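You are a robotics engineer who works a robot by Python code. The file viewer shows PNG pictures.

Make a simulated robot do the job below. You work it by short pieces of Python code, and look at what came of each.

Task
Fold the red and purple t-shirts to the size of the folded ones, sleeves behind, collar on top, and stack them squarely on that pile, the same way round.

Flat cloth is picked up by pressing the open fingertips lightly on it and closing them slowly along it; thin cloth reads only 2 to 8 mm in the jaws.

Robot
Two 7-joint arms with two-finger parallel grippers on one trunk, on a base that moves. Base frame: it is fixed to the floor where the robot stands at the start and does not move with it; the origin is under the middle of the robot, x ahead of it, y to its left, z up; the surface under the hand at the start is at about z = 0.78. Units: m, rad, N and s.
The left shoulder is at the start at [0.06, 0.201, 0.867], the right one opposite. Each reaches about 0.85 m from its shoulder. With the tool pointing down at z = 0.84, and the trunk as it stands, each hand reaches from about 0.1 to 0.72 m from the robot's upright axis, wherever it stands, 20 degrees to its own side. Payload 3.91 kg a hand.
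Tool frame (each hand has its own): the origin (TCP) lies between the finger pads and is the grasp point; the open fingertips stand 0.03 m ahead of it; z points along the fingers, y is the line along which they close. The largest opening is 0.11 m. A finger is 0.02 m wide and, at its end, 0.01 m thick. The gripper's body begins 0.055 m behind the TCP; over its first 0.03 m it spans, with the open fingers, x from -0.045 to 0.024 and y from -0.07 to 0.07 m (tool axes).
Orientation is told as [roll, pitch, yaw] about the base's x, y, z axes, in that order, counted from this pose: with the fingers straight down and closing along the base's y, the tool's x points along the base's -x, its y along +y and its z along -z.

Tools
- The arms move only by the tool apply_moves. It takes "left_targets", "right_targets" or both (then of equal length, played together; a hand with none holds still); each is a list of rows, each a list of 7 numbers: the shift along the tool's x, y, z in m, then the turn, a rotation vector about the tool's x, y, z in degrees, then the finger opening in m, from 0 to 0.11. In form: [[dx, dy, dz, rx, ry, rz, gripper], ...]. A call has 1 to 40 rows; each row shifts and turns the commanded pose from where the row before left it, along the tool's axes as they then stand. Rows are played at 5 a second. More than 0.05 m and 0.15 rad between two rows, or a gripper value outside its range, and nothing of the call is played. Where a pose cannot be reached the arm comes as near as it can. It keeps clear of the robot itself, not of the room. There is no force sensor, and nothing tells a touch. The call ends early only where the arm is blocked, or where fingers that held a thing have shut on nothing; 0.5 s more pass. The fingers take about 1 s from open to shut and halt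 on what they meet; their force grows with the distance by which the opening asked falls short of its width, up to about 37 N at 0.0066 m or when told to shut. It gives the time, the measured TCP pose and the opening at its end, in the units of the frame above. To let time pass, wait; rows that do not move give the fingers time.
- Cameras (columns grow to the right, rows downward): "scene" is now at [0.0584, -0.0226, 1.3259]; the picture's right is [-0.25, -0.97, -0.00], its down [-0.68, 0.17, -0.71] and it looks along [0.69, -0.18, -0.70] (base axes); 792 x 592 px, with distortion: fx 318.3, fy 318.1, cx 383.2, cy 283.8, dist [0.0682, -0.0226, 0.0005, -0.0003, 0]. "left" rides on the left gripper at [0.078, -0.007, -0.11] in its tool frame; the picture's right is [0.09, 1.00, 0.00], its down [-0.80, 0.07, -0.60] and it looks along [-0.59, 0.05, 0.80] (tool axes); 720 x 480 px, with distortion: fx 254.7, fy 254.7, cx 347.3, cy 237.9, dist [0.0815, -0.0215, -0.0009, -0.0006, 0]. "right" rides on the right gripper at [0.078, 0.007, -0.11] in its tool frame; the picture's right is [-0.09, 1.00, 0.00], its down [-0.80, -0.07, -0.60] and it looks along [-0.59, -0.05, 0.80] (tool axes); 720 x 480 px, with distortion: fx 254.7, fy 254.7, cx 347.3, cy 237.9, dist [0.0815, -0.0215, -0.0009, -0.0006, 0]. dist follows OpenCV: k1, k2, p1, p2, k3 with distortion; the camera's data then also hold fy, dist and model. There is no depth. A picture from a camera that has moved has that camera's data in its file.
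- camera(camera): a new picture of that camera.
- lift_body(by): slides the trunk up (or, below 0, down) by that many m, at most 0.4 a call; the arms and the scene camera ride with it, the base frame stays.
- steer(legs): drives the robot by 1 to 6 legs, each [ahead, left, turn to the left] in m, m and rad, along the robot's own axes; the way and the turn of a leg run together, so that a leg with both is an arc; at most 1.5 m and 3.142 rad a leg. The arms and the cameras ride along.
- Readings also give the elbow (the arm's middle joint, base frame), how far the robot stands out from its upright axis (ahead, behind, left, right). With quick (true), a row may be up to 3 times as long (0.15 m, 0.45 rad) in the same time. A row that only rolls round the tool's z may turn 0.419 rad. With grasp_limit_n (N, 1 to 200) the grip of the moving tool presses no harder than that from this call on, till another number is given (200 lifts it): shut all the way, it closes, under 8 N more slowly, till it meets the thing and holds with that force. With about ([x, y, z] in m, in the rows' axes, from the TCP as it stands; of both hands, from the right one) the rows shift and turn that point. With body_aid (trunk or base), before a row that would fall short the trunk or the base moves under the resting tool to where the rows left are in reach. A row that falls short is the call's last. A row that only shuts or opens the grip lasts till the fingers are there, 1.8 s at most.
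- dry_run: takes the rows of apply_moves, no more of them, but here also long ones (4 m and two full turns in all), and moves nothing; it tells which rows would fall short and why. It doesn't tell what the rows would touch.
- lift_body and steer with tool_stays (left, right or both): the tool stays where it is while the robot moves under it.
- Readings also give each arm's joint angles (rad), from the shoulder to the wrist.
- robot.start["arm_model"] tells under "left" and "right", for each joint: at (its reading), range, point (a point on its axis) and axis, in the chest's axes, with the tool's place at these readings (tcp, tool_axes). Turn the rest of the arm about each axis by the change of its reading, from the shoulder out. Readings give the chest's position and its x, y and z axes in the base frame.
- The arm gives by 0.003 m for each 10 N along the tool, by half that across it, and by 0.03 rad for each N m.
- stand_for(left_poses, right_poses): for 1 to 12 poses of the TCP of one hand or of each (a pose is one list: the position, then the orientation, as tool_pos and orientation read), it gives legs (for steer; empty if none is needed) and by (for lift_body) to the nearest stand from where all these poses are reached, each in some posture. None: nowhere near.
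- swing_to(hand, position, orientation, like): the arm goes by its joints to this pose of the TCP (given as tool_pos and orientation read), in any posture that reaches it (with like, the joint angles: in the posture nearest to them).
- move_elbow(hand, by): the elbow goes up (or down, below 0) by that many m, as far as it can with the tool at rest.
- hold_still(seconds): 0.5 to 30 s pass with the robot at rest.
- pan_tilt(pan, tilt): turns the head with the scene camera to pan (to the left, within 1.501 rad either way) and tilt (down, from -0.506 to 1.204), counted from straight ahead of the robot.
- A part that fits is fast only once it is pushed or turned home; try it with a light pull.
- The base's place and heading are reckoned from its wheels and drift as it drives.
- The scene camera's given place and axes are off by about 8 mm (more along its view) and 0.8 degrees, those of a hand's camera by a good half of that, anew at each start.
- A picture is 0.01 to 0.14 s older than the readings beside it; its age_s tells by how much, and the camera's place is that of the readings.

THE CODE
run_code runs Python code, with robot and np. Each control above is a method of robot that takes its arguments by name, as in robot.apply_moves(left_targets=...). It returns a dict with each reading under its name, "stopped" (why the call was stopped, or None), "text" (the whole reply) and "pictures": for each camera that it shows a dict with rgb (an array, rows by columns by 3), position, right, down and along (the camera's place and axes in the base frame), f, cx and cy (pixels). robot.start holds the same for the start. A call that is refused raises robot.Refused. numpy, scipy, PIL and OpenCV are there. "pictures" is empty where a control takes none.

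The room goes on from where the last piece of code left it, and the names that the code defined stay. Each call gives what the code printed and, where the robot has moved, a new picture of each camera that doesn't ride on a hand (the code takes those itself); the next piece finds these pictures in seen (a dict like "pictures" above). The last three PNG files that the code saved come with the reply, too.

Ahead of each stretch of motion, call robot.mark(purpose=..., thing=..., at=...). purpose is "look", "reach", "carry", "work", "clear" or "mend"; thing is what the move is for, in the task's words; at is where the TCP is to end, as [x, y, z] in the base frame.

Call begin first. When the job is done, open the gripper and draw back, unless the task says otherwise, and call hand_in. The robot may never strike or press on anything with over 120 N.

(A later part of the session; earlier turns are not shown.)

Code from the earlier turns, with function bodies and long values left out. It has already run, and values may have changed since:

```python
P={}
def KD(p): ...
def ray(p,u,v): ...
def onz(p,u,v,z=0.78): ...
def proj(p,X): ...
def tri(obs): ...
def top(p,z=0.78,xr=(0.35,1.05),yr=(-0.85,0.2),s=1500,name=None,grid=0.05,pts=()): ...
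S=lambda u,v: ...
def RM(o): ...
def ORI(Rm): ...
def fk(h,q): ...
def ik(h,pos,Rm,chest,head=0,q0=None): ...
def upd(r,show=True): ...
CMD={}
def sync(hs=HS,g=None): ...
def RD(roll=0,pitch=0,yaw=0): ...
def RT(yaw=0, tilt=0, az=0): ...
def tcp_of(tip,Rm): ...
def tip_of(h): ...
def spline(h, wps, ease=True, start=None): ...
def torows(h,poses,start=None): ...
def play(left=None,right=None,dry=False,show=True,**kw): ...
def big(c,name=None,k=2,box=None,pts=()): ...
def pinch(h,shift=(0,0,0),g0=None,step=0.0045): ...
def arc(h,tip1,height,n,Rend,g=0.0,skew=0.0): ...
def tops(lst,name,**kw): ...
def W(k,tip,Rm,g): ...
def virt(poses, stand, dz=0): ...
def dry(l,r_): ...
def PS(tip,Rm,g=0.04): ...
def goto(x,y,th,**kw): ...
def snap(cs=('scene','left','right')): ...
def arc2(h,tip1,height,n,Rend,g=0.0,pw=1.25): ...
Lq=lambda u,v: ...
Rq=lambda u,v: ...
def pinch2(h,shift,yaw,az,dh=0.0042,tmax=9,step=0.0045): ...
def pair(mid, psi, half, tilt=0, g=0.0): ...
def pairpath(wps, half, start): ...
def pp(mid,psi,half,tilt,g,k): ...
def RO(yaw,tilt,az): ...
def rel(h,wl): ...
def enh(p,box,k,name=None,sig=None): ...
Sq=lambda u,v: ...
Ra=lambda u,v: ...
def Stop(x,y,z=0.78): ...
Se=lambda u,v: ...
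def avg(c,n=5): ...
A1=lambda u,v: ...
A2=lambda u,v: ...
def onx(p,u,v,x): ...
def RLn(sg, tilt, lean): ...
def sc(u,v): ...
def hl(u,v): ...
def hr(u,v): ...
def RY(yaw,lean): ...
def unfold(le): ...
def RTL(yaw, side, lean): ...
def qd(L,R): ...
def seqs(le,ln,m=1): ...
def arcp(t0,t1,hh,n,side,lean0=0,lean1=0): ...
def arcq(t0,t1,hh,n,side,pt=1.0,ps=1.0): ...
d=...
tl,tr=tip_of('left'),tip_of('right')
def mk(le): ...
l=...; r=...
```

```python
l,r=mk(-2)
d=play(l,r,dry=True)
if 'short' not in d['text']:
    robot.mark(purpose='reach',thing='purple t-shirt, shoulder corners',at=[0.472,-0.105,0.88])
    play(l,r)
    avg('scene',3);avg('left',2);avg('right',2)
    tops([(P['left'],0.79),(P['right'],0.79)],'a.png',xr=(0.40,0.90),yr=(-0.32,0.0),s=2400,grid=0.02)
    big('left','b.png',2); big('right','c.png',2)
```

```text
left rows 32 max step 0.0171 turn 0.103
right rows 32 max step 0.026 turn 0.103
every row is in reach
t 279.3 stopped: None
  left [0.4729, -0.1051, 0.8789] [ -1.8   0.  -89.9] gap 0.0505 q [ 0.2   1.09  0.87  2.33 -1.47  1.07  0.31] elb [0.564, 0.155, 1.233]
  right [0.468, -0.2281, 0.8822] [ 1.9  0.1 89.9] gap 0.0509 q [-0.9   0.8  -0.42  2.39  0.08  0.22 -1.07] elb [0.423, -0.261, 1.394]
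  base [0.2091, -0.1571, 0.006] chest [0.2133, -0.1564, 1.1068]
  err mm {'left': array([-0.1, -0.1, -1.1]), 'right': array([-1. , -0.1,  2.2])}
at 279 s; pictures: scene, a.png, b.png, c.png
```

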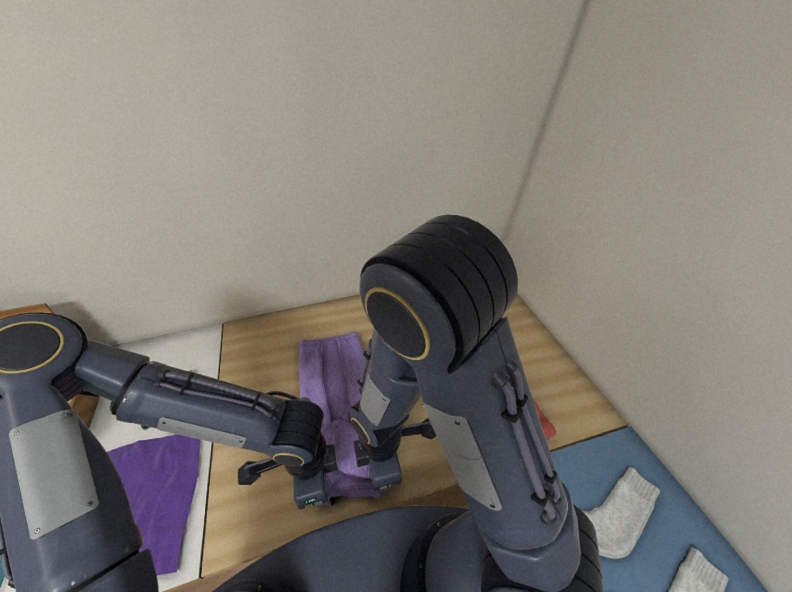

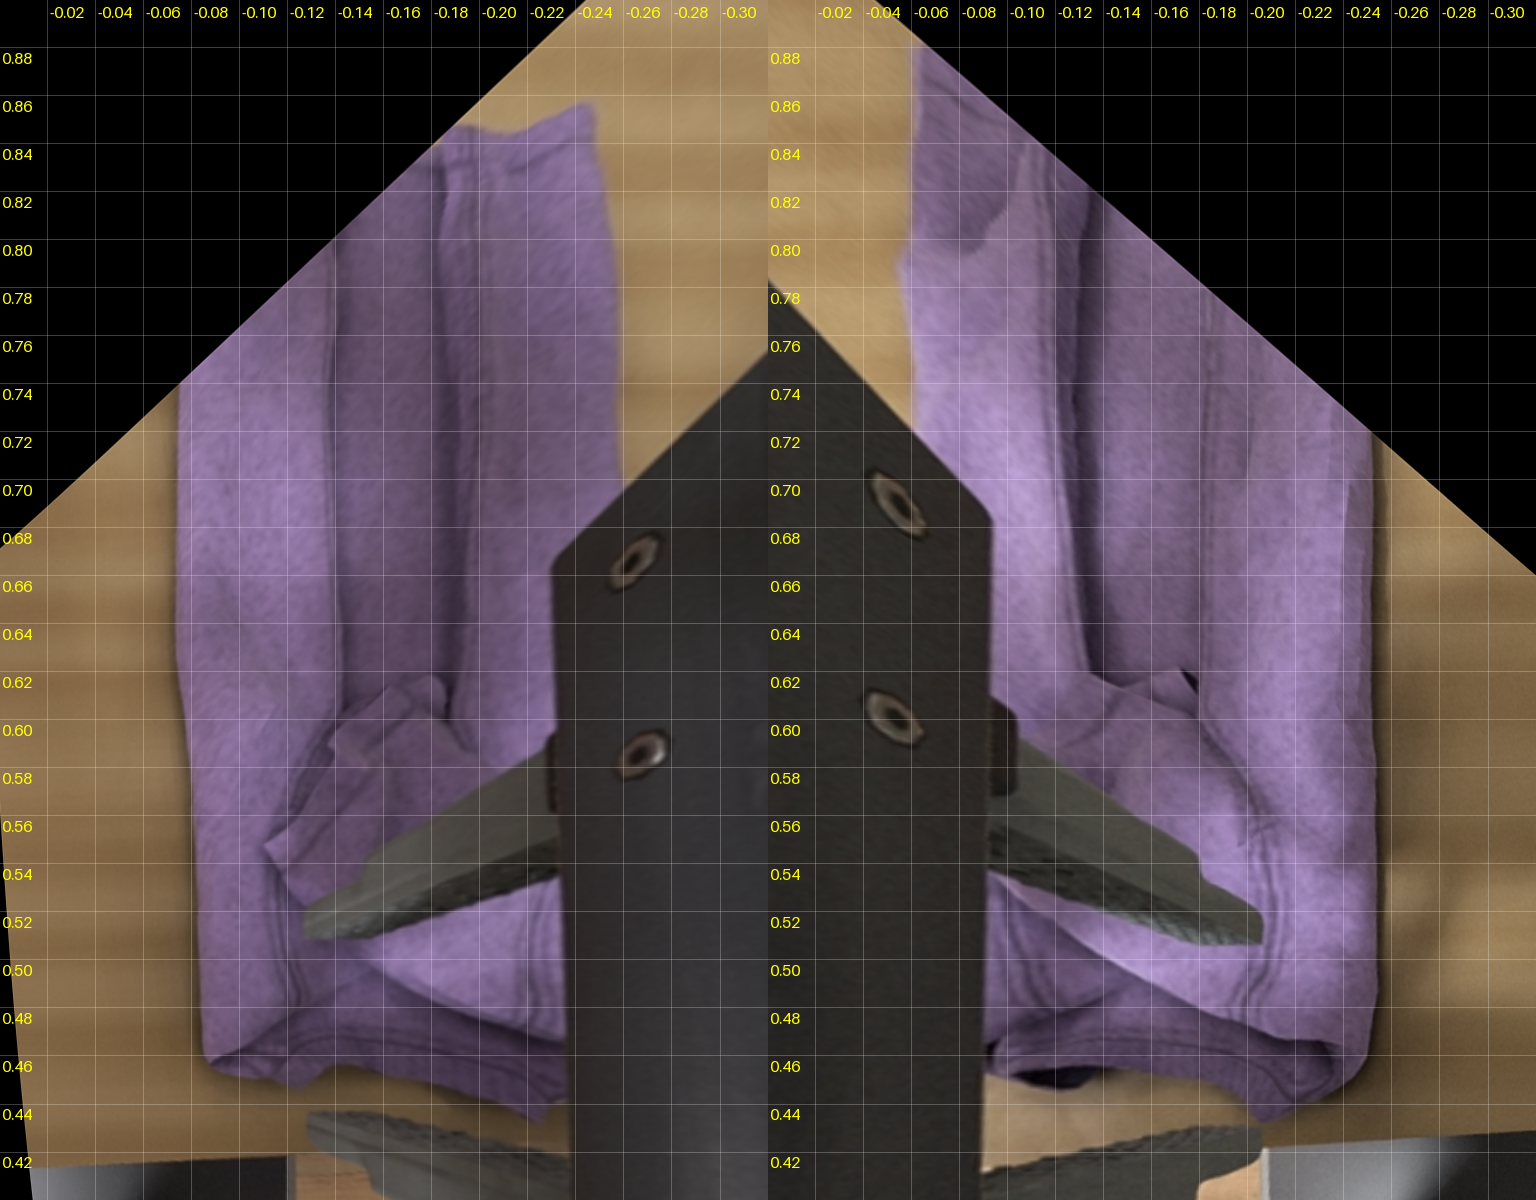

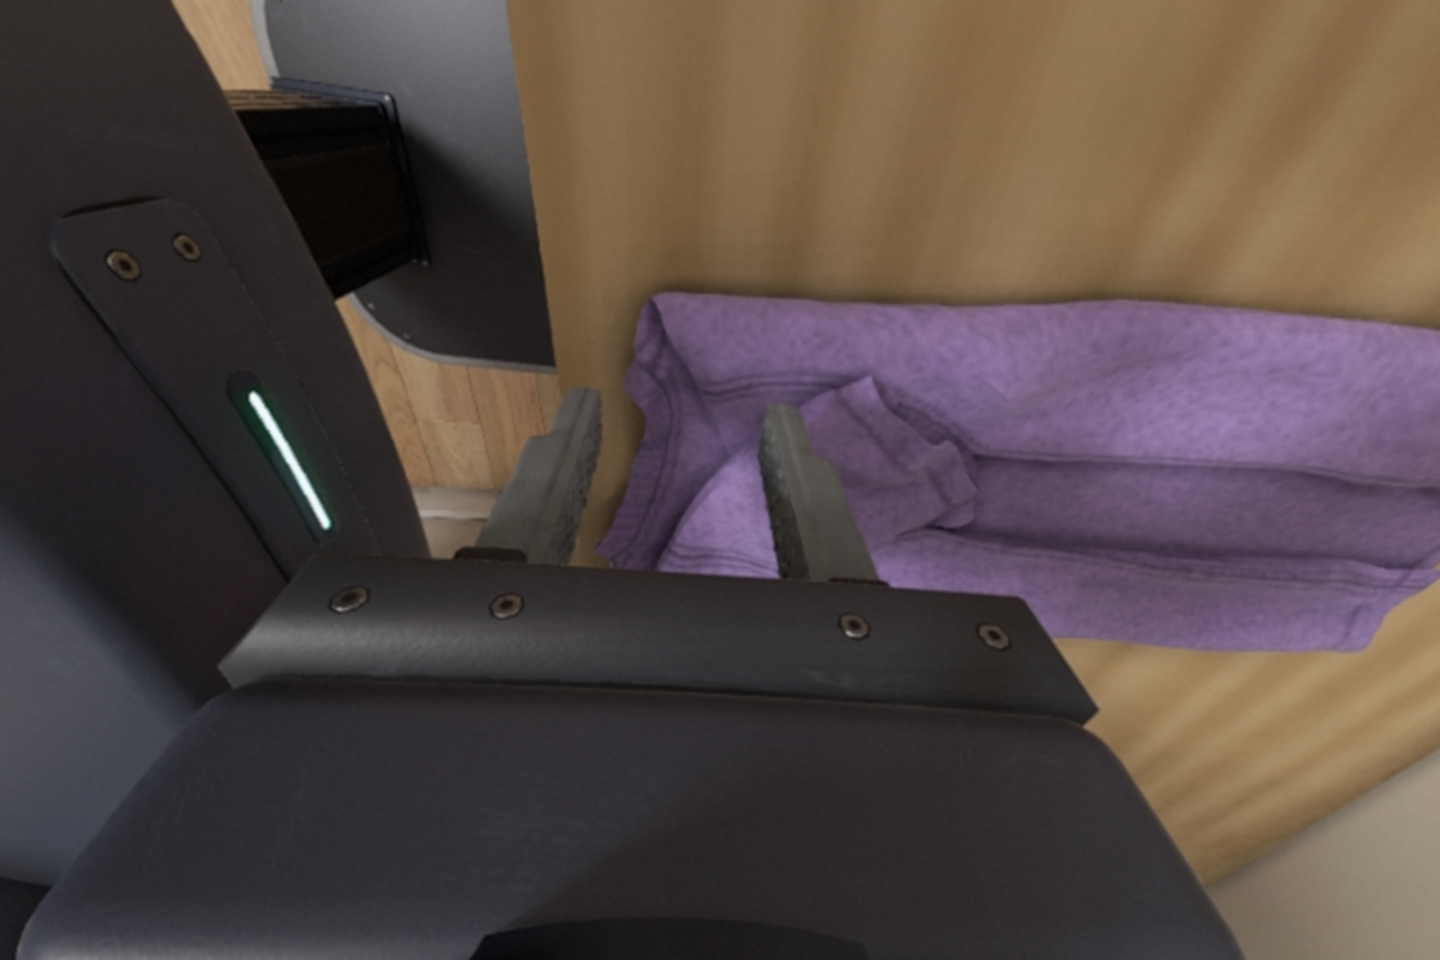

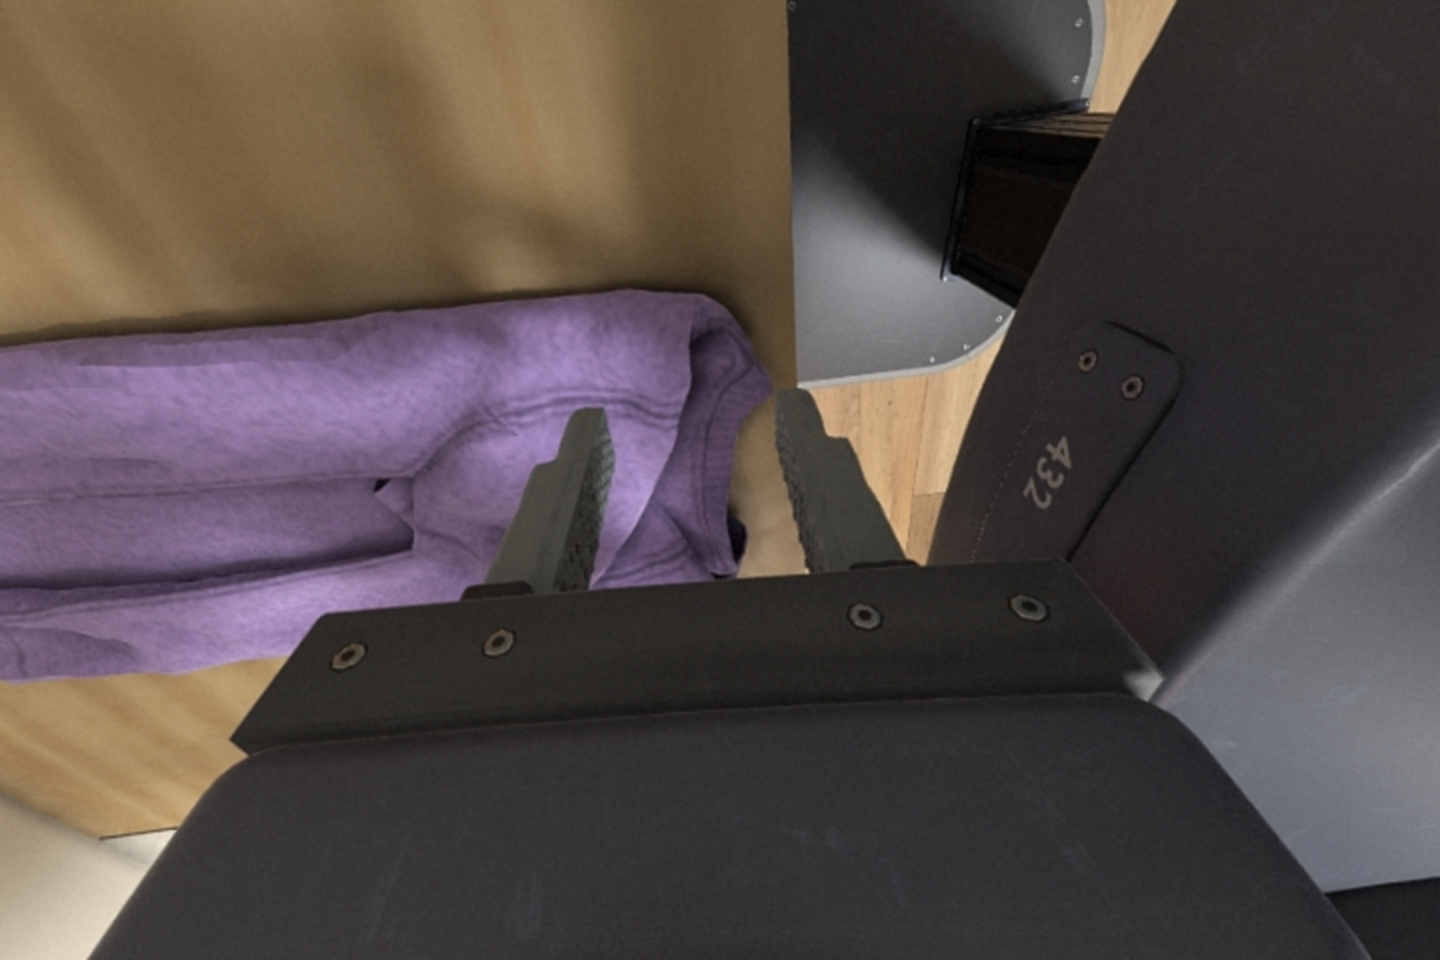

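```python
for le in (4,2,0):
    RLs,RRs=RY(-90,le),RY(90,le)
    l=spline('left',[W(4,[0.469,-0.104,0.812],RY(-90,le/2),0.05),W(9,[0.468,-0.104,0.780],RLs,0.05)])
    r=spline('right',[W(4,[0.464,-0.229,0.815],RY(90,le/2),0.05),W(9,[0.462,-0.229,0.779],RRs,0.05)])
    d=play(l,r,dry=True)
    if 'short' not in d['text']: break
print(le)
if 'short' not in d['text']:
    robot.mark(purpose='reach',thing='purple t-shirt, shoulder corners',at=[0.466,-0.104,0.81])
    play(l,r)
    snap(['left','right']); big('left','a.png',3,box=(220,110,480,300)); big('right','b.png',3,box=(220,110,480,300))
```

```text
left rows 9 max step 0.0107 turn 0.017
right rows 9 max step 0.0095 turn 0.017
right hand would fall short: row 9 (row 9: the arm would meet the robot's body; short by 0.007 m and 0.0 rad; the last pose is in reach with the trunk moved by -0.05 m; with body_aid the robot looks for a place from which the rows are in reach)
left rows 9 max step 0.0107 turn 0.013
right rows 9 max step 0.0095 turn 0.013
every row is in reach
2
t 281.6 stopped: None
  left [0.4674, -0.1037, 0.8126] [  2.4  -0.2 -89.9] gap 0.0505 q [ 0.16  1.29  0.66  2.34 -1.86  1.04  0.55] elb [0.59, 0.128, 1.18]
  right [0.4597, -0.2289, 0.8126] [-2.5 -0.1 89.8] gap 0.0509 q [-0.81  1.1  -0.33  2.4   0.1  -0.16 -1.03] elb [0.479, -0.204, 1.327]
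  base [0.2091, -0.1571, 0.006] chest [0.2129, -0.1563, 1.1079]
  err mm {'left': array([0.4, 0.3, 2.6]), 'right': array([-1.3,  0.1,  3.6])}
at 282 s; pictures: scene, a.png, b.png
```

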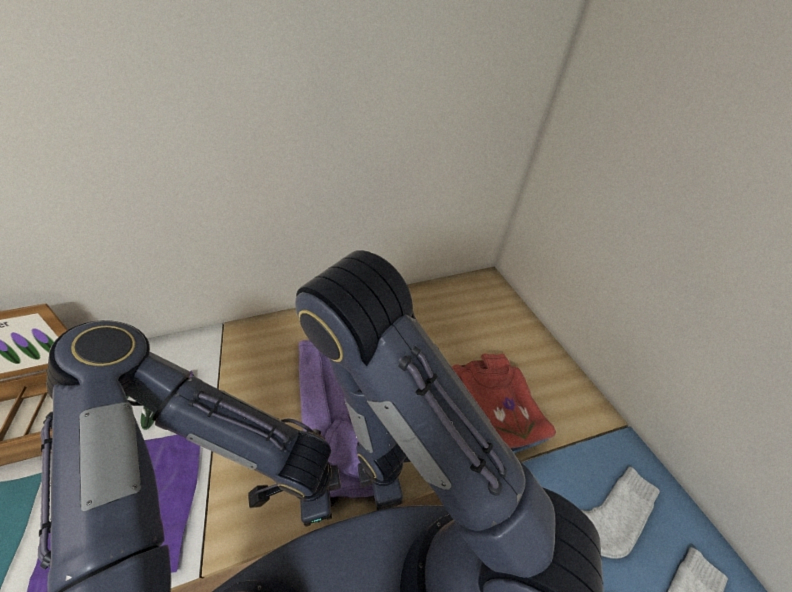

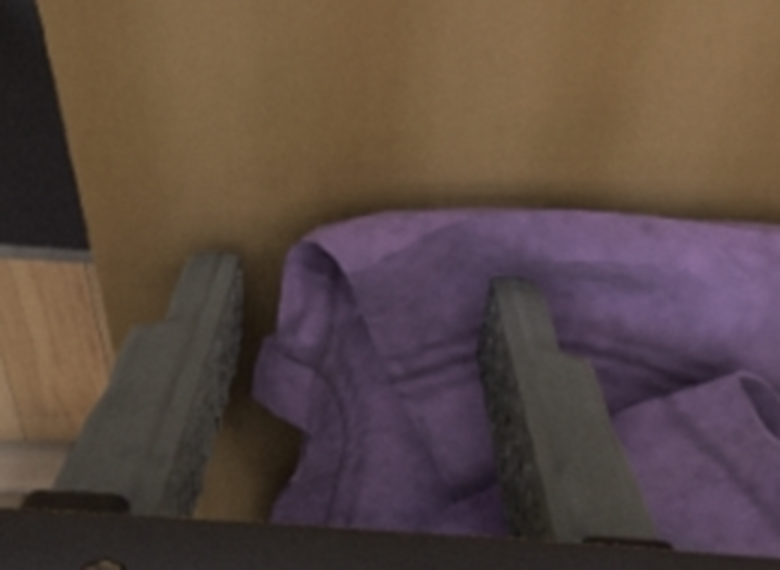

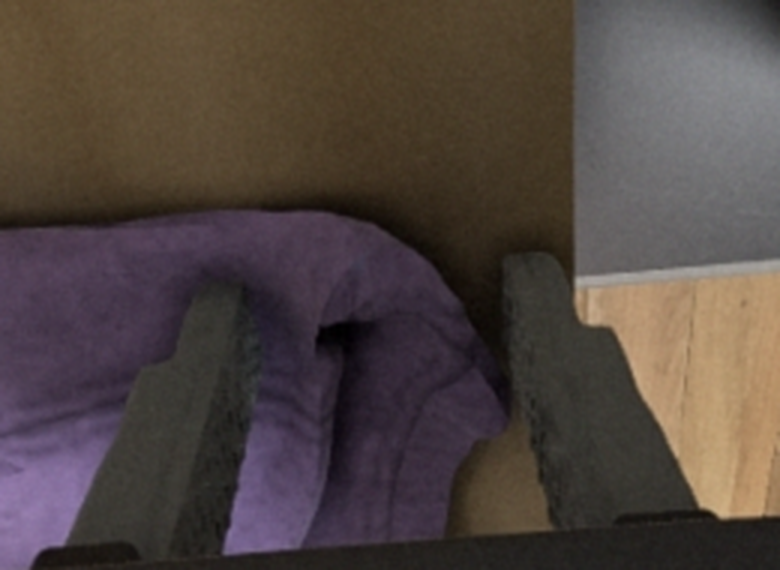

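```python
l=pinch('left',(0.017,0,0)); r=pinch('right',(0.017,0,0))
d=play(l,r,dry=True)
if 'short' not in d['text']:
    robot.mark(purpose='work',thing='purple t-shirt, fold the collar half over the hem half',at=[0.812,-0.097,0.841])
    play(l,r)
    snap(['left','right']); big('left','a.png',3,box=(220,110,480,300)); big('right','b.png',3,box=(220,110,480,300))
    for le in (-18,-12,-6):
        l=arc2('left',np.array([0.803,-0.097,0.812]),0.125,30,RY(-90,le)); r=arc2('right',np.array([0.806,-0.222,0.812]),0.125,30,RY(90,le))
        d=play(l,r,dry=True)
        if 'short' not in d['text']: break
    print(le);print(np.round([a[0]+a[1][:,2]*0.03 for a in l][::3],3))
```

```text
left rows 11 max step 0.0034 turn 0.0
right rows 11 max step 0.0034 turn 0.0
every row is in reach
t 284.0 stopped: None
  left [0.4826, -0.1046, 0.8135] [  2.1  -0.2 -90.2] gap 0.0042 q [ 0.17  1.26  0.66  2.29 -1.81  1.02  0.46] elb [0.587, 0.134, 1.186]
  right [0.4765, -0.2288, 0.8137] [-1.9 -0.1 89.8] gap 0.0046 q [-0.78  1.08 -0.34  2.35  0.07 -0.1  -1.05] elb [0.484, -0.216, 1.33]
  base [0.209, -0.1571, 0.006] chest [0.2122, -0.1563, 1.1077]
  err mm {'left': array([-1.4, -0.6,  3.5]), 'right': array([-1.5,  0.2,  4.7])}
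left rows 30 max step 0.0162 turn 0.012
right rows 30 max step 0.0165 turn 0.012
every row is in reach
-18
[[ 0.49  -0.104  0.792]
 [ 0.513 -0.103  0.827]
 [ 0.543 -0.103  0.862]
 [ 0.578 -0.102  0.893]
 [ 0.617 -0.101  0.915]
 [ 0.658 -0.1    0.921]
 [ 0.697 -0.099  0.913]
 [ 0.734 -0.099  0.891]
 [ 0.766 -0.098  0.863]
 [ 0.791 -0.097  0.833]]
at 284 s; pictures: scene, a.png, b.png
```

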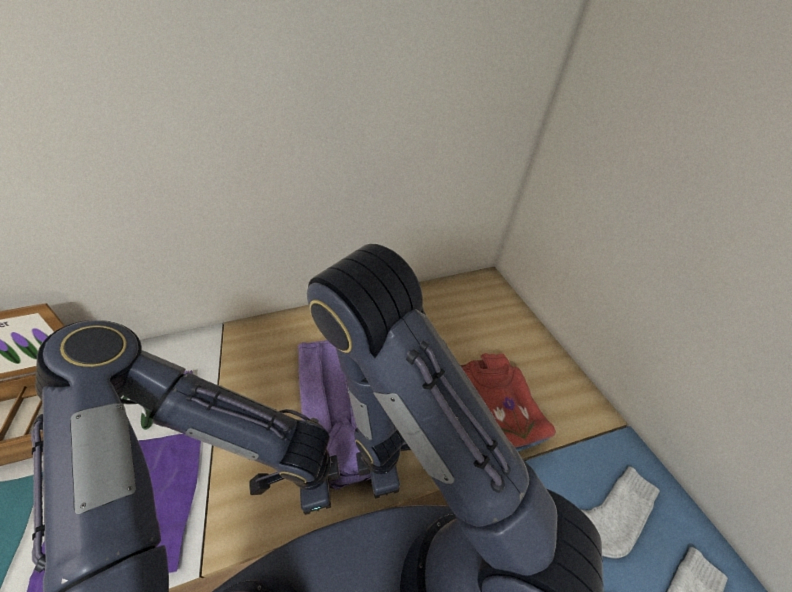

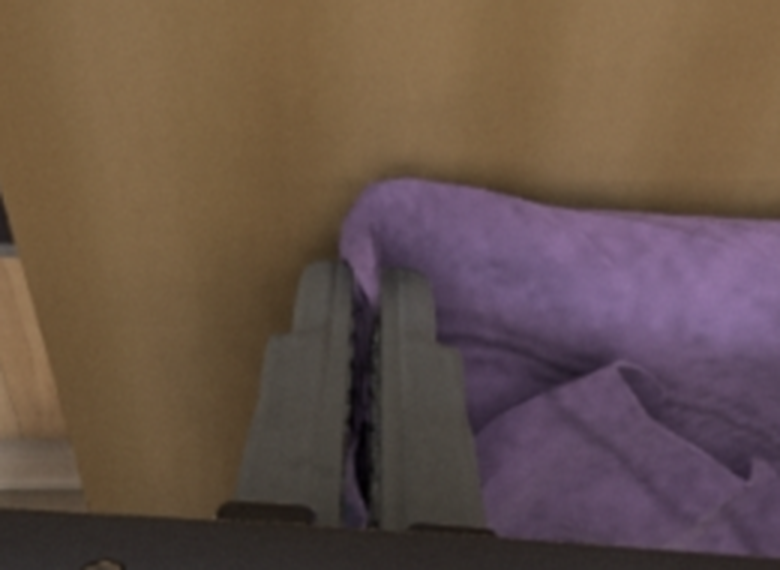

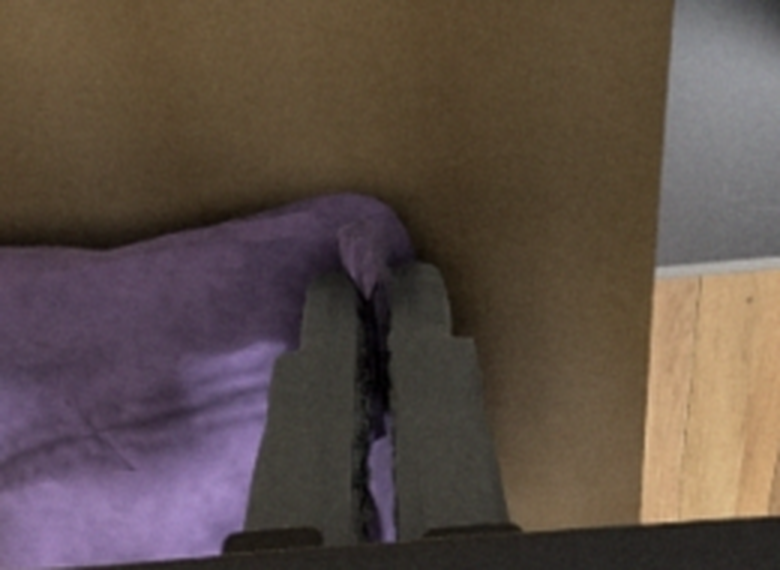

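```python
l=arc2('left',np.array([0.799,-0.097,0.812]),0.125,30,RY(-90,-18)); r=arc2('right',np.array([0.801,-0.222,0.812]),0.125,30,RY(90,-18))
d=play(l,r,dry=True)
if 'short' not in d['text']:
    play(l,r)
    avg('scene',3);avg('left',2);avg('right',2)
    tops([(P['left'],0.795),(P['right'],0.795)],'a.png',xr=(0.58,0.90),yr=(-0.32,0.0),s=2400,grid=0.02)
    big('left','b.png',2); big('right','c.png',2)
```

```text
left rows 30 max step 0.0161 turn 0.012
right rows 30 max step 0.0163 turn 0.012
every row is in reach
t 291.1 stopped: None
  left [0.8087, -0.0965, 0.8399] [-18.    0.2 -89.9] gap 0.0038 q [ 0.03  1.56  0.82  0.62 -1.08  1.61 -1.04] elb [0.608, 0.059, 1.108]
  right [0.8095, -0.2225, 0.8419] [17.9 -0.2 90.1] gap 0.0046 q [-0.27  1.45 -0.34  0.66  0.07  1.42 -1.37] elb [0.596, -0.285, 1.176]
  base [0.2091, -0.1571, 0.006] chest [0.2151, -0.1566, 1.107]
  err mm {'left': array([ 0.4,  0.5, -0.6]), 'right': array([-0.8, -0.5,  1.4])}
at 291 s; pictures: scene, a.png, b.png, c.png
```

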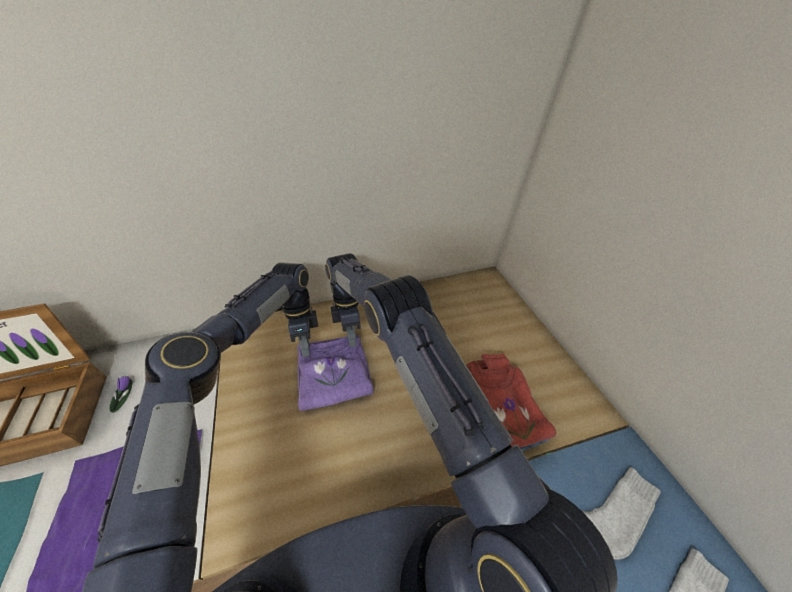

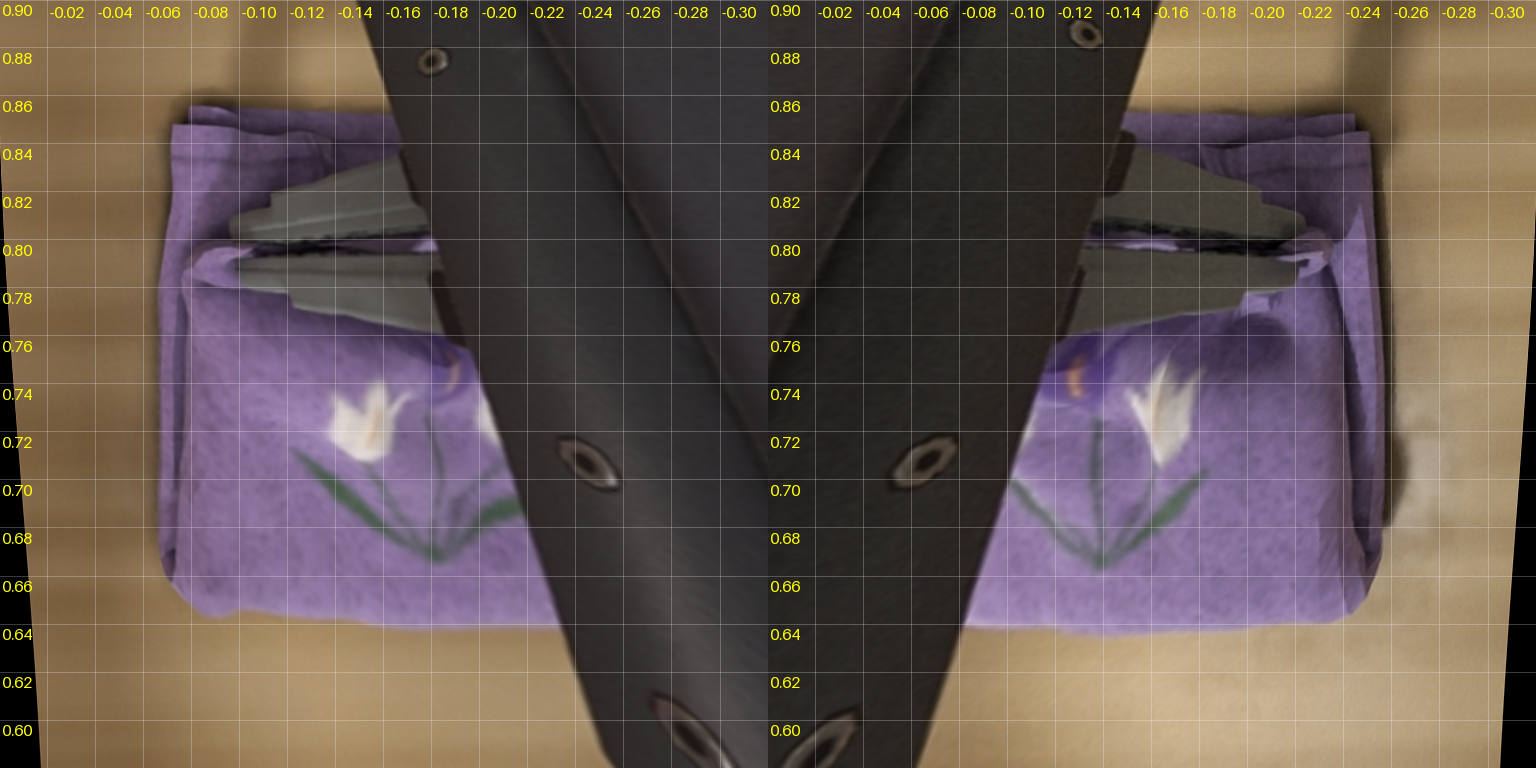

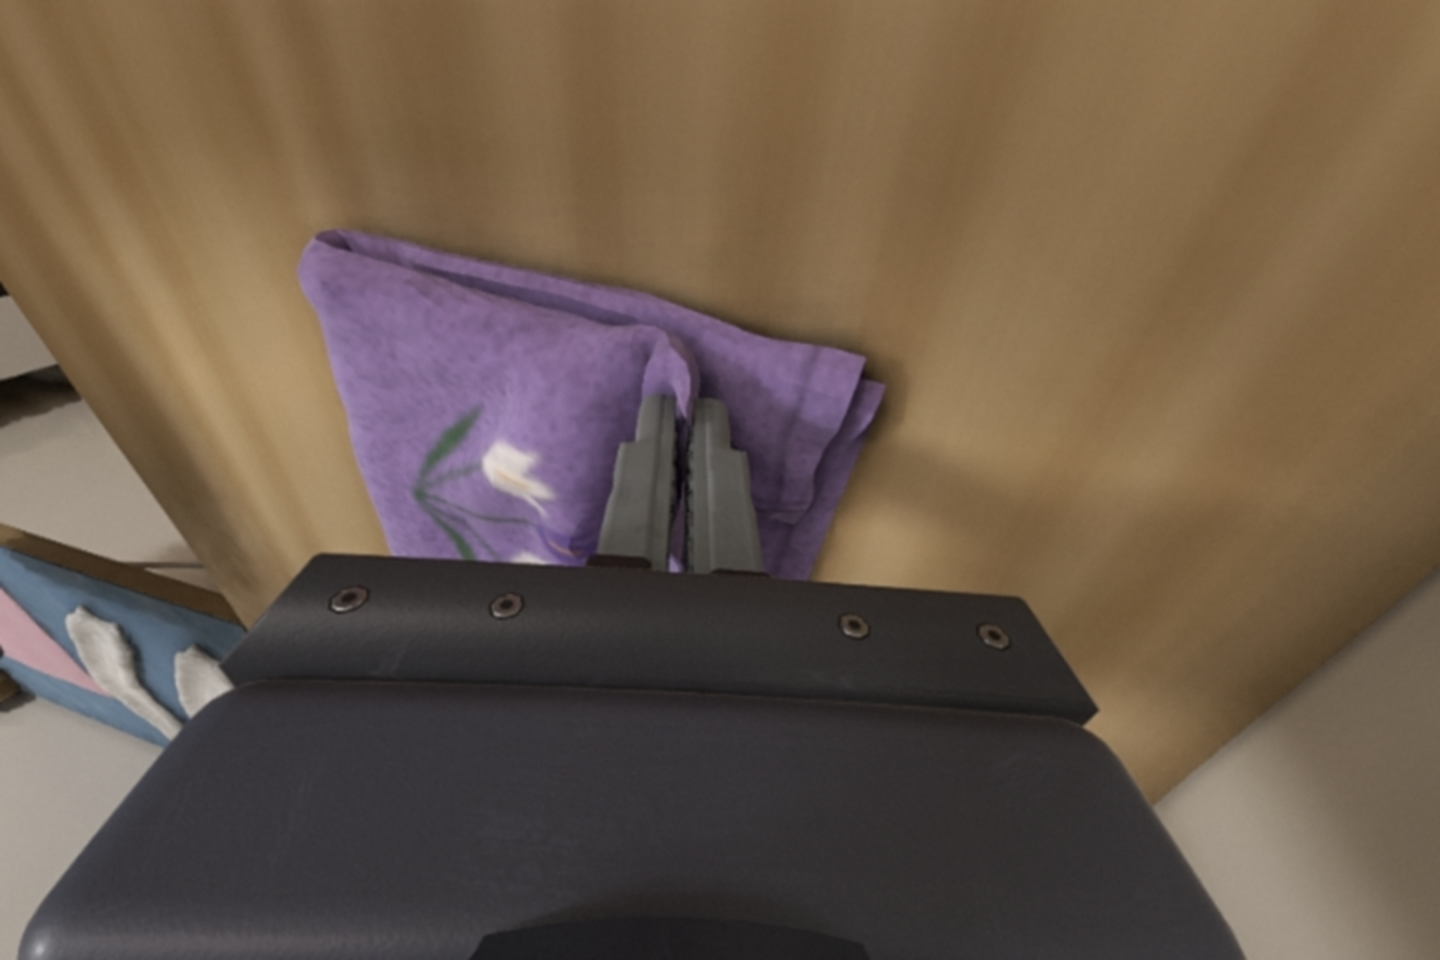

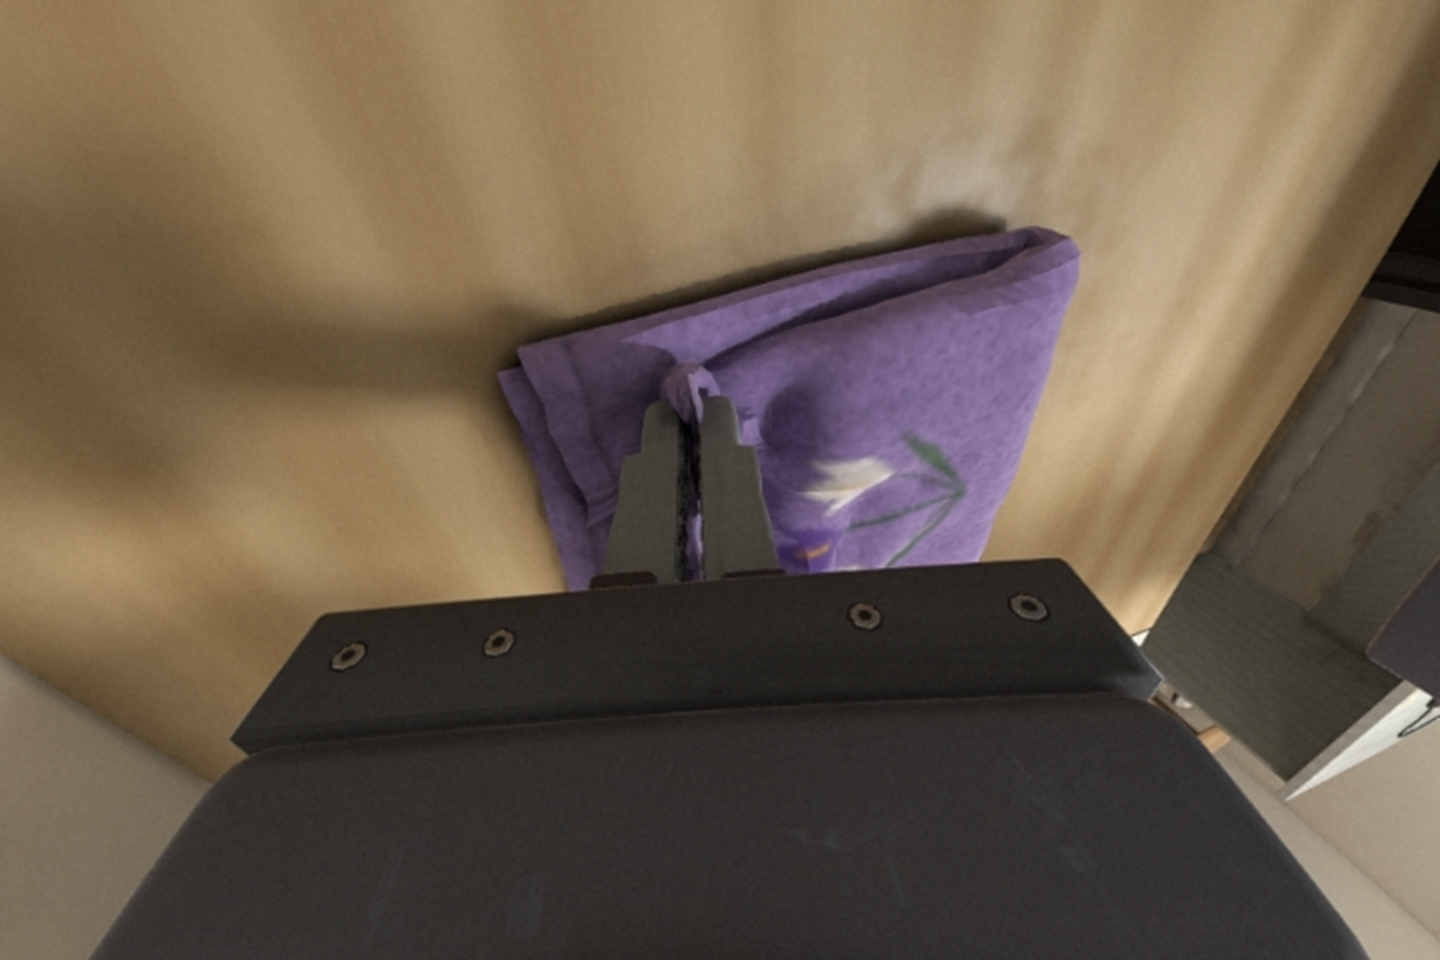

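```python
tl,tr=tip_of('left'),tip_of('right')
def rl(t,yw):
    return [W(3,t+[0.003,0,-0.002],RY(yw,-15),0.026),W(8,t+[0.036,0,-0.007],RY(yw,-4),0.028),W(11,t+[0.045,0,0.006],RY(yw,-2),0.034),W(15,t+[0.034,0,0.036],RY(yw,-3),0.05)]
l=spline('left',rl(tl,-90)); r=spline('right',rl(tr,90))
d=play(l,r,dry=True)
if 'short' not in d['text']:
    robot.mark(purpose='reach',thing='folded purple t-shirt, collar end',at=[0.835,-0.097,0.878])
    play(l,r)
    avg('scene',4);avg('left',2);avg('right',2)
    tops([(P['left'],0.795),(P['right'],0.795),(P['scene'],0.80)],'a.png',xr=(0.60,0.90),yr=(-0.29,-0.04),s=2400,grid=0.02)
    big('left','b.png',2); big('right','c.png',2)
```

```text
left rows 15 max step 0.0101 turn 0.038
right rows 15 max step 0.0101 turn 0.038
every row is in reach
t 294.7 stopped: None
  left [0.8347, -0.0954, 0.8767] [ -2.9   0.3 -89.8] gap 0.0502 q [ 0.08  1.4   0.82  0.87 -1.18  1.4  -0.91] elb [0.602, 0.092, 1.15]
  right [0.8353, -0.223, 0.8801] [ 3.   0.  89.8] gap 0.0505 q [-0.36  1.28 -0.4   0.9   0.06  1.12 -1.36] elb [0.575, -0.281, 1.237]
  base [0.2091, -0.1571, 0.006] chest [0.2151, -0.1566, 1.1066]
  err mm {'left': array([-0.3,  1. , -0.6]), 'right': array([-0.6, -0.6,  0.8])}
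at 295 s; pictures: scene, a.png, b.png, c.png
```

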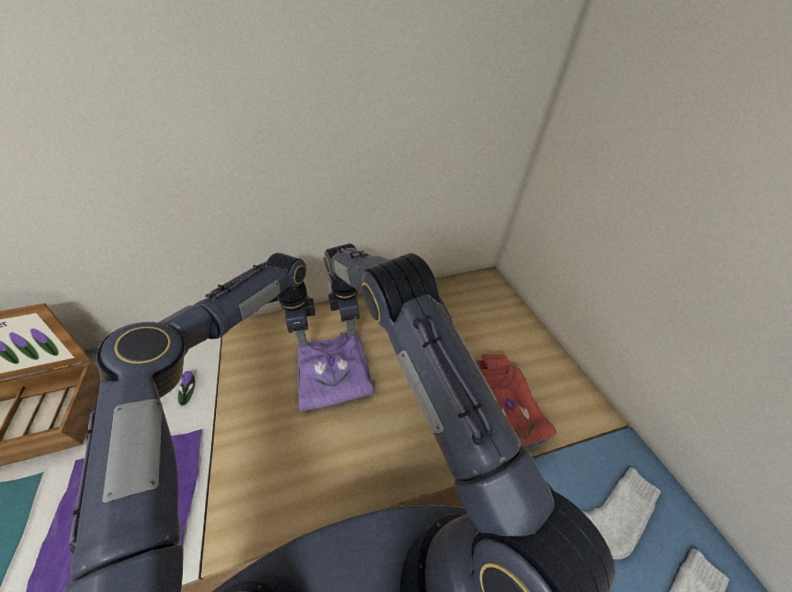

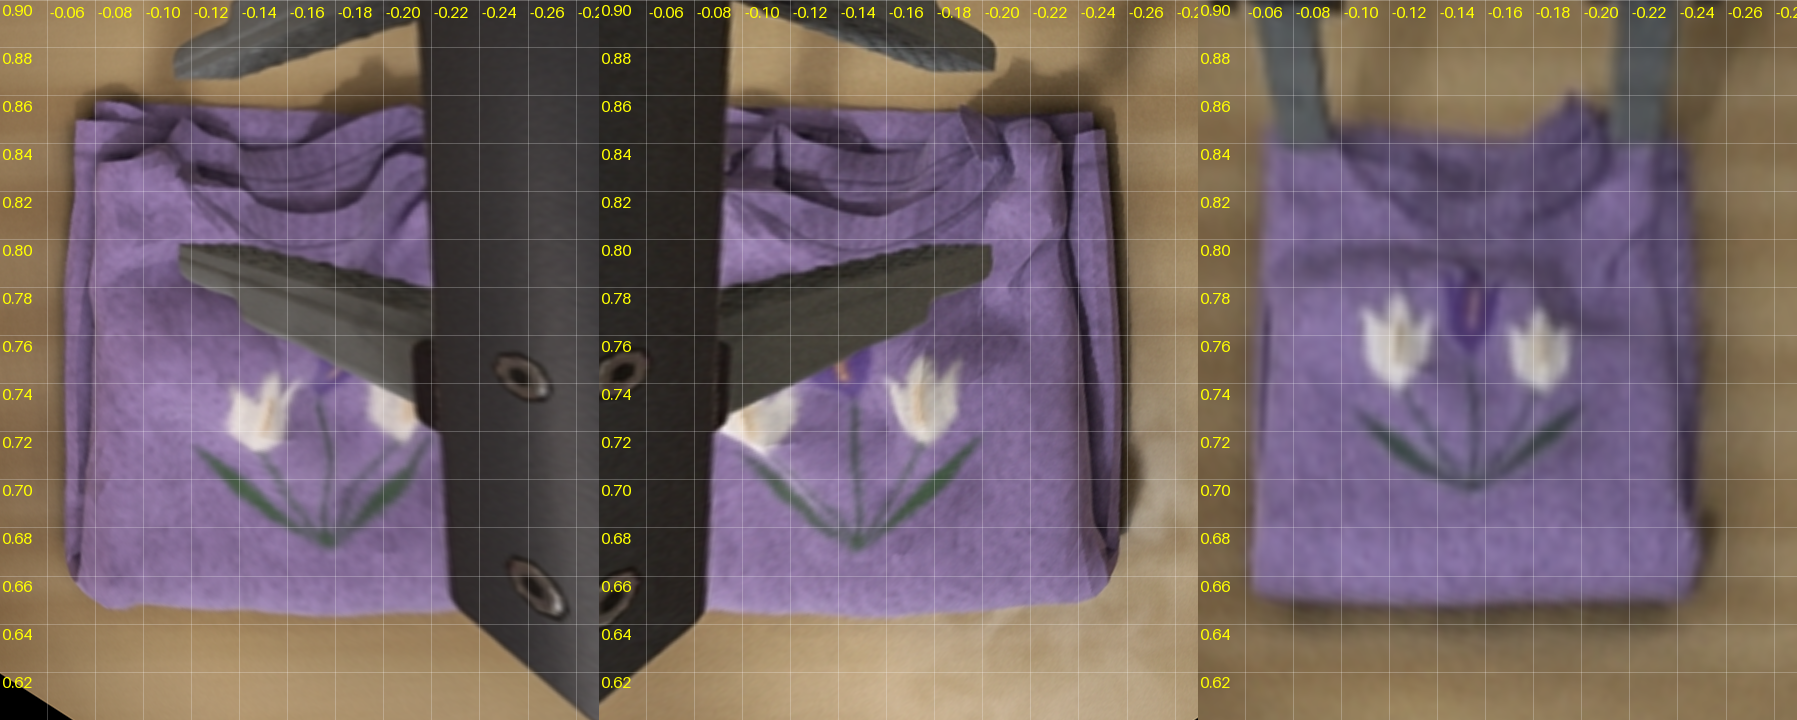

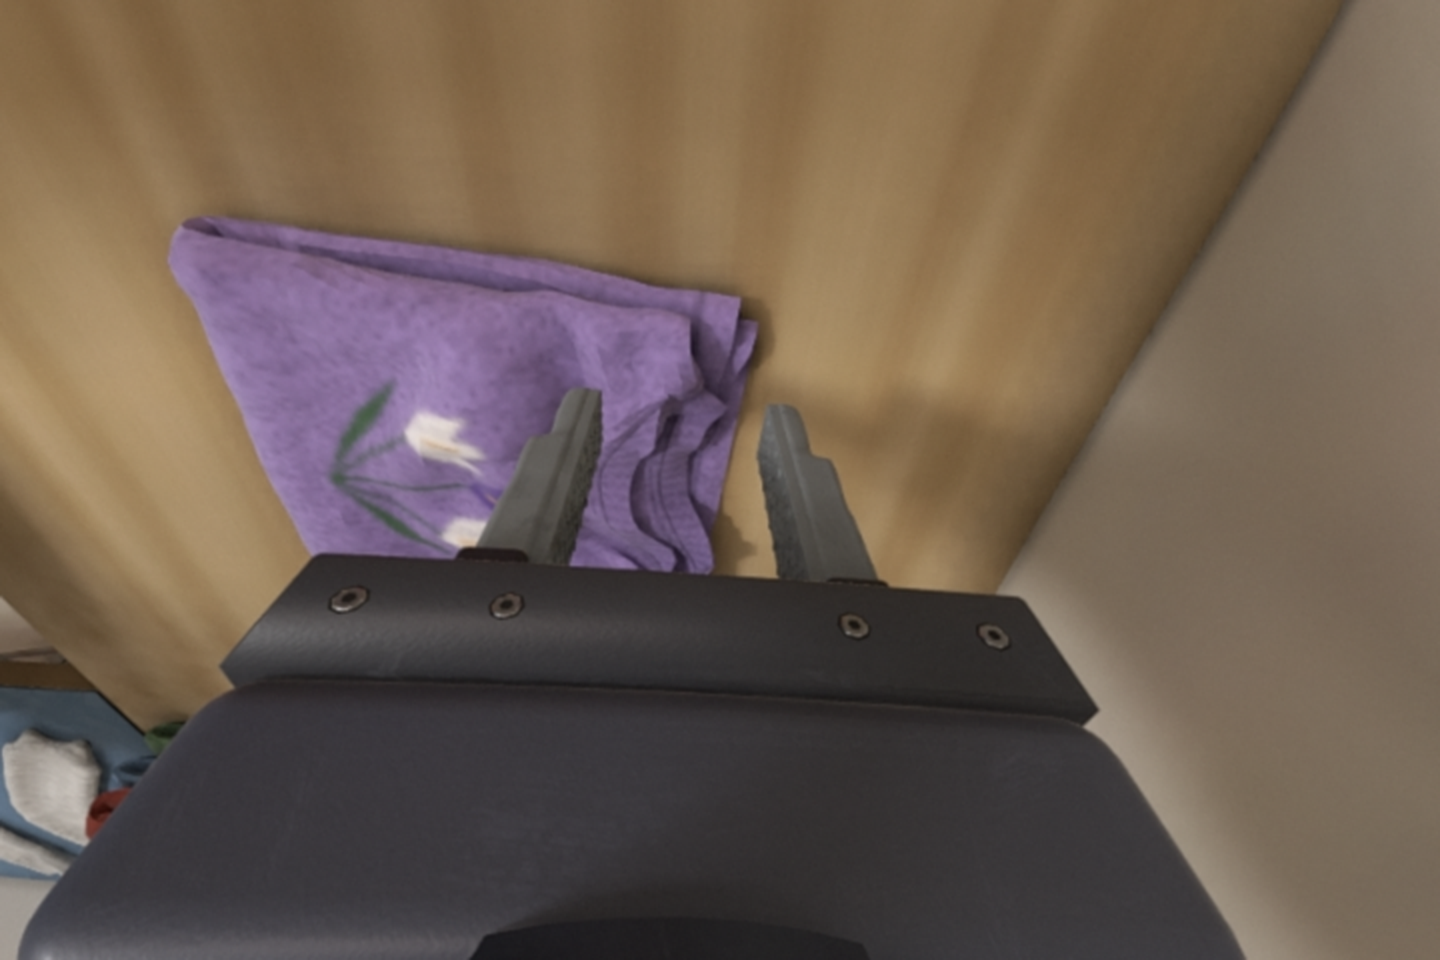

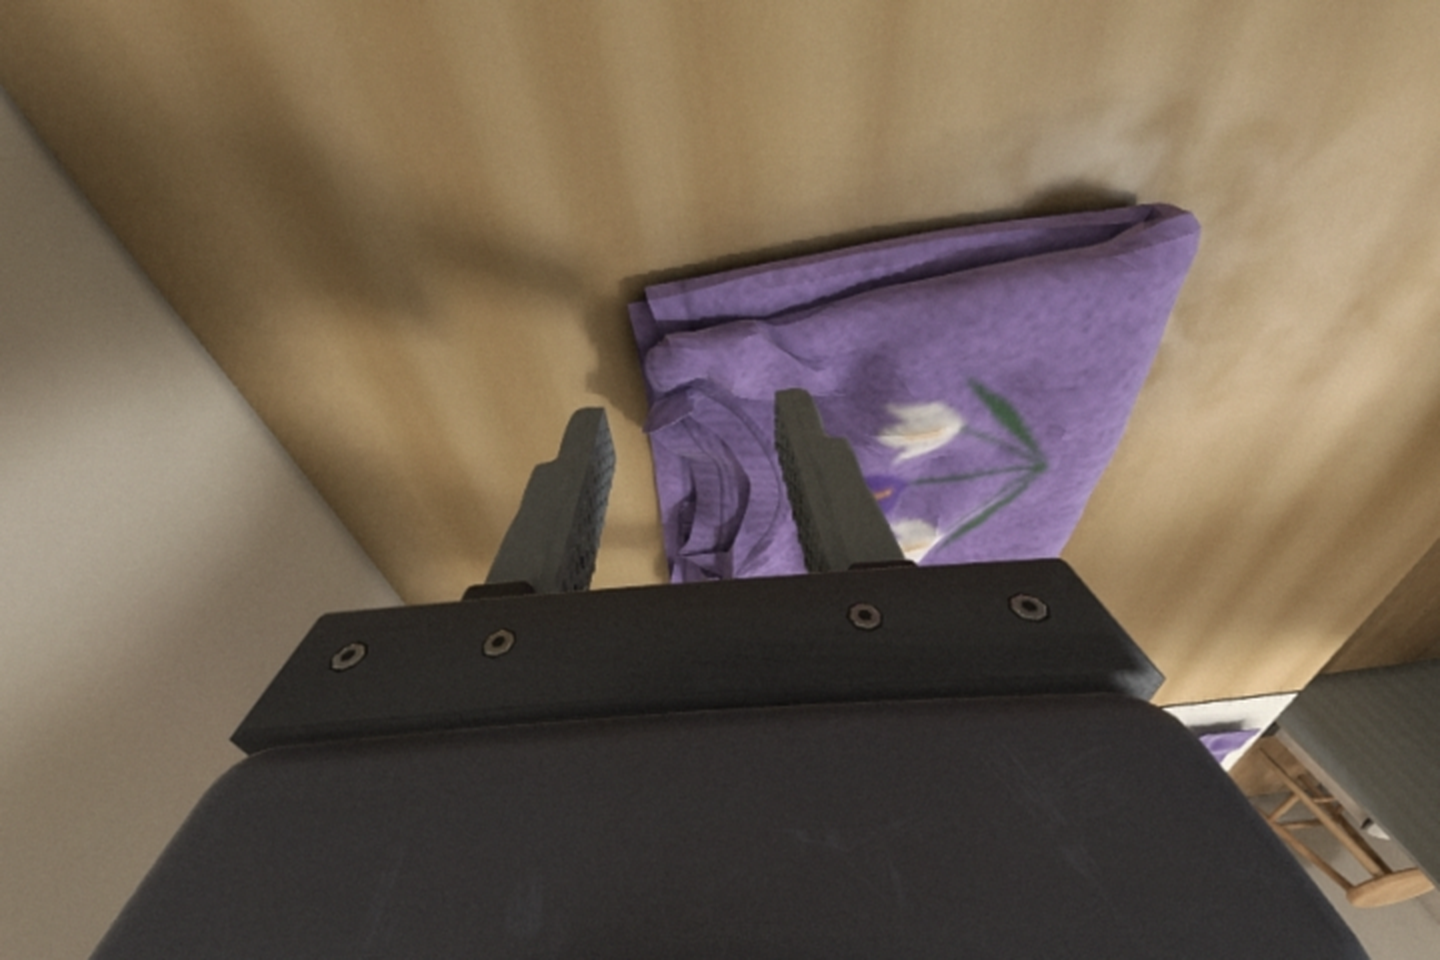

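```python
RLg,RRg=RT(-90,4.5,180),RT(90,4.5,180)
l=spline('left',[W(4,[0.828,-0.099,0.812],RLg,0.045),W(9,[0.826,-0.099,0.7825],RLg,0.045)])
r=spline('right',[W(4,[0.826,-0.222,0.814],RRg,0.045),W(9,[0.824,-0.222,0.7815],RRg,0.045)])
d=play(l,r,dry=True)
if 'short' not in d['text']:
    robot.mark(purpose='reach',thing='folded purple t-shirt, collar end',at=[0.828,-0.099,0.812])
    play(l,r)
    snap(['left','right']); big('left','a.png',3,box=(220,110,480,300)); big('right','b.png',3,box=(220,110,480,300))
    l=pinch2('left',(-0.012,0,0),-90,180); r=pinch2('right',(-0.012,0,0),90,180)
    for a in l: print(np.round(a[0]+a[1][:,2]*0.03,4),np.round(np.degrees(np.arcsin(a[1][0,2])),1),round(a[2],4))
```

```text
left rows 9 max step 0.0101 turn 0.007
right rows 9 max step 0.01 turn 0.007
every row is in reach
t 296.9 stopped: None
  left [0.8287, -0.0978, 0.8158] [ -4.6   0.  -89.8] gap 0.0441 q [ 0.1   1.52  0.8   0.82 -1.22  1.34 -0.92] elb [0.606, 0.084, 1.112]
  right [0.8257, -0.2223, 0.8161] [ 4.6  0.  89.8] gap 0.0445 q [-0.32  1.4  -0.38  0.87  0.06  1.05 -1.36] elb [0.588, -0.278, 1.198]
  base [0.2091, -0.1571, 0.006] chest [0.2138, -0.1566, 1.1068]
  err mm {'left': array([0.3, 1.2, 3.4]), 'right': array([-0.7, -0.3,  4.7])}
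[ 0.8245 -0.099   0.7825] -4.6 0.0403
[ 0.8231 -0.099   0.7825] -5.1 0.0356
[ 0.8216 -0.099   0.7825] -5.6 0.0309
[ 0.8202 -0.099   0.7825] -6.3 0.0261
[ 0.8187 -0.099   0.7825] -7.2 0.0214
[ 0.8173 -0.099   0.7825] -8.4 0.0167
[ 0.8158 -0.099   0.7825] -9.0 0.012
[ 0.814  -0.099   0.7825] -9.0 0.0
[ 0.814  -0.099   0.7825] -9.0 0.0
[ 0.814  -0.099   0.7825] -9.0 0.0
at 297 s; pictures: scene, a.png, b.png
```

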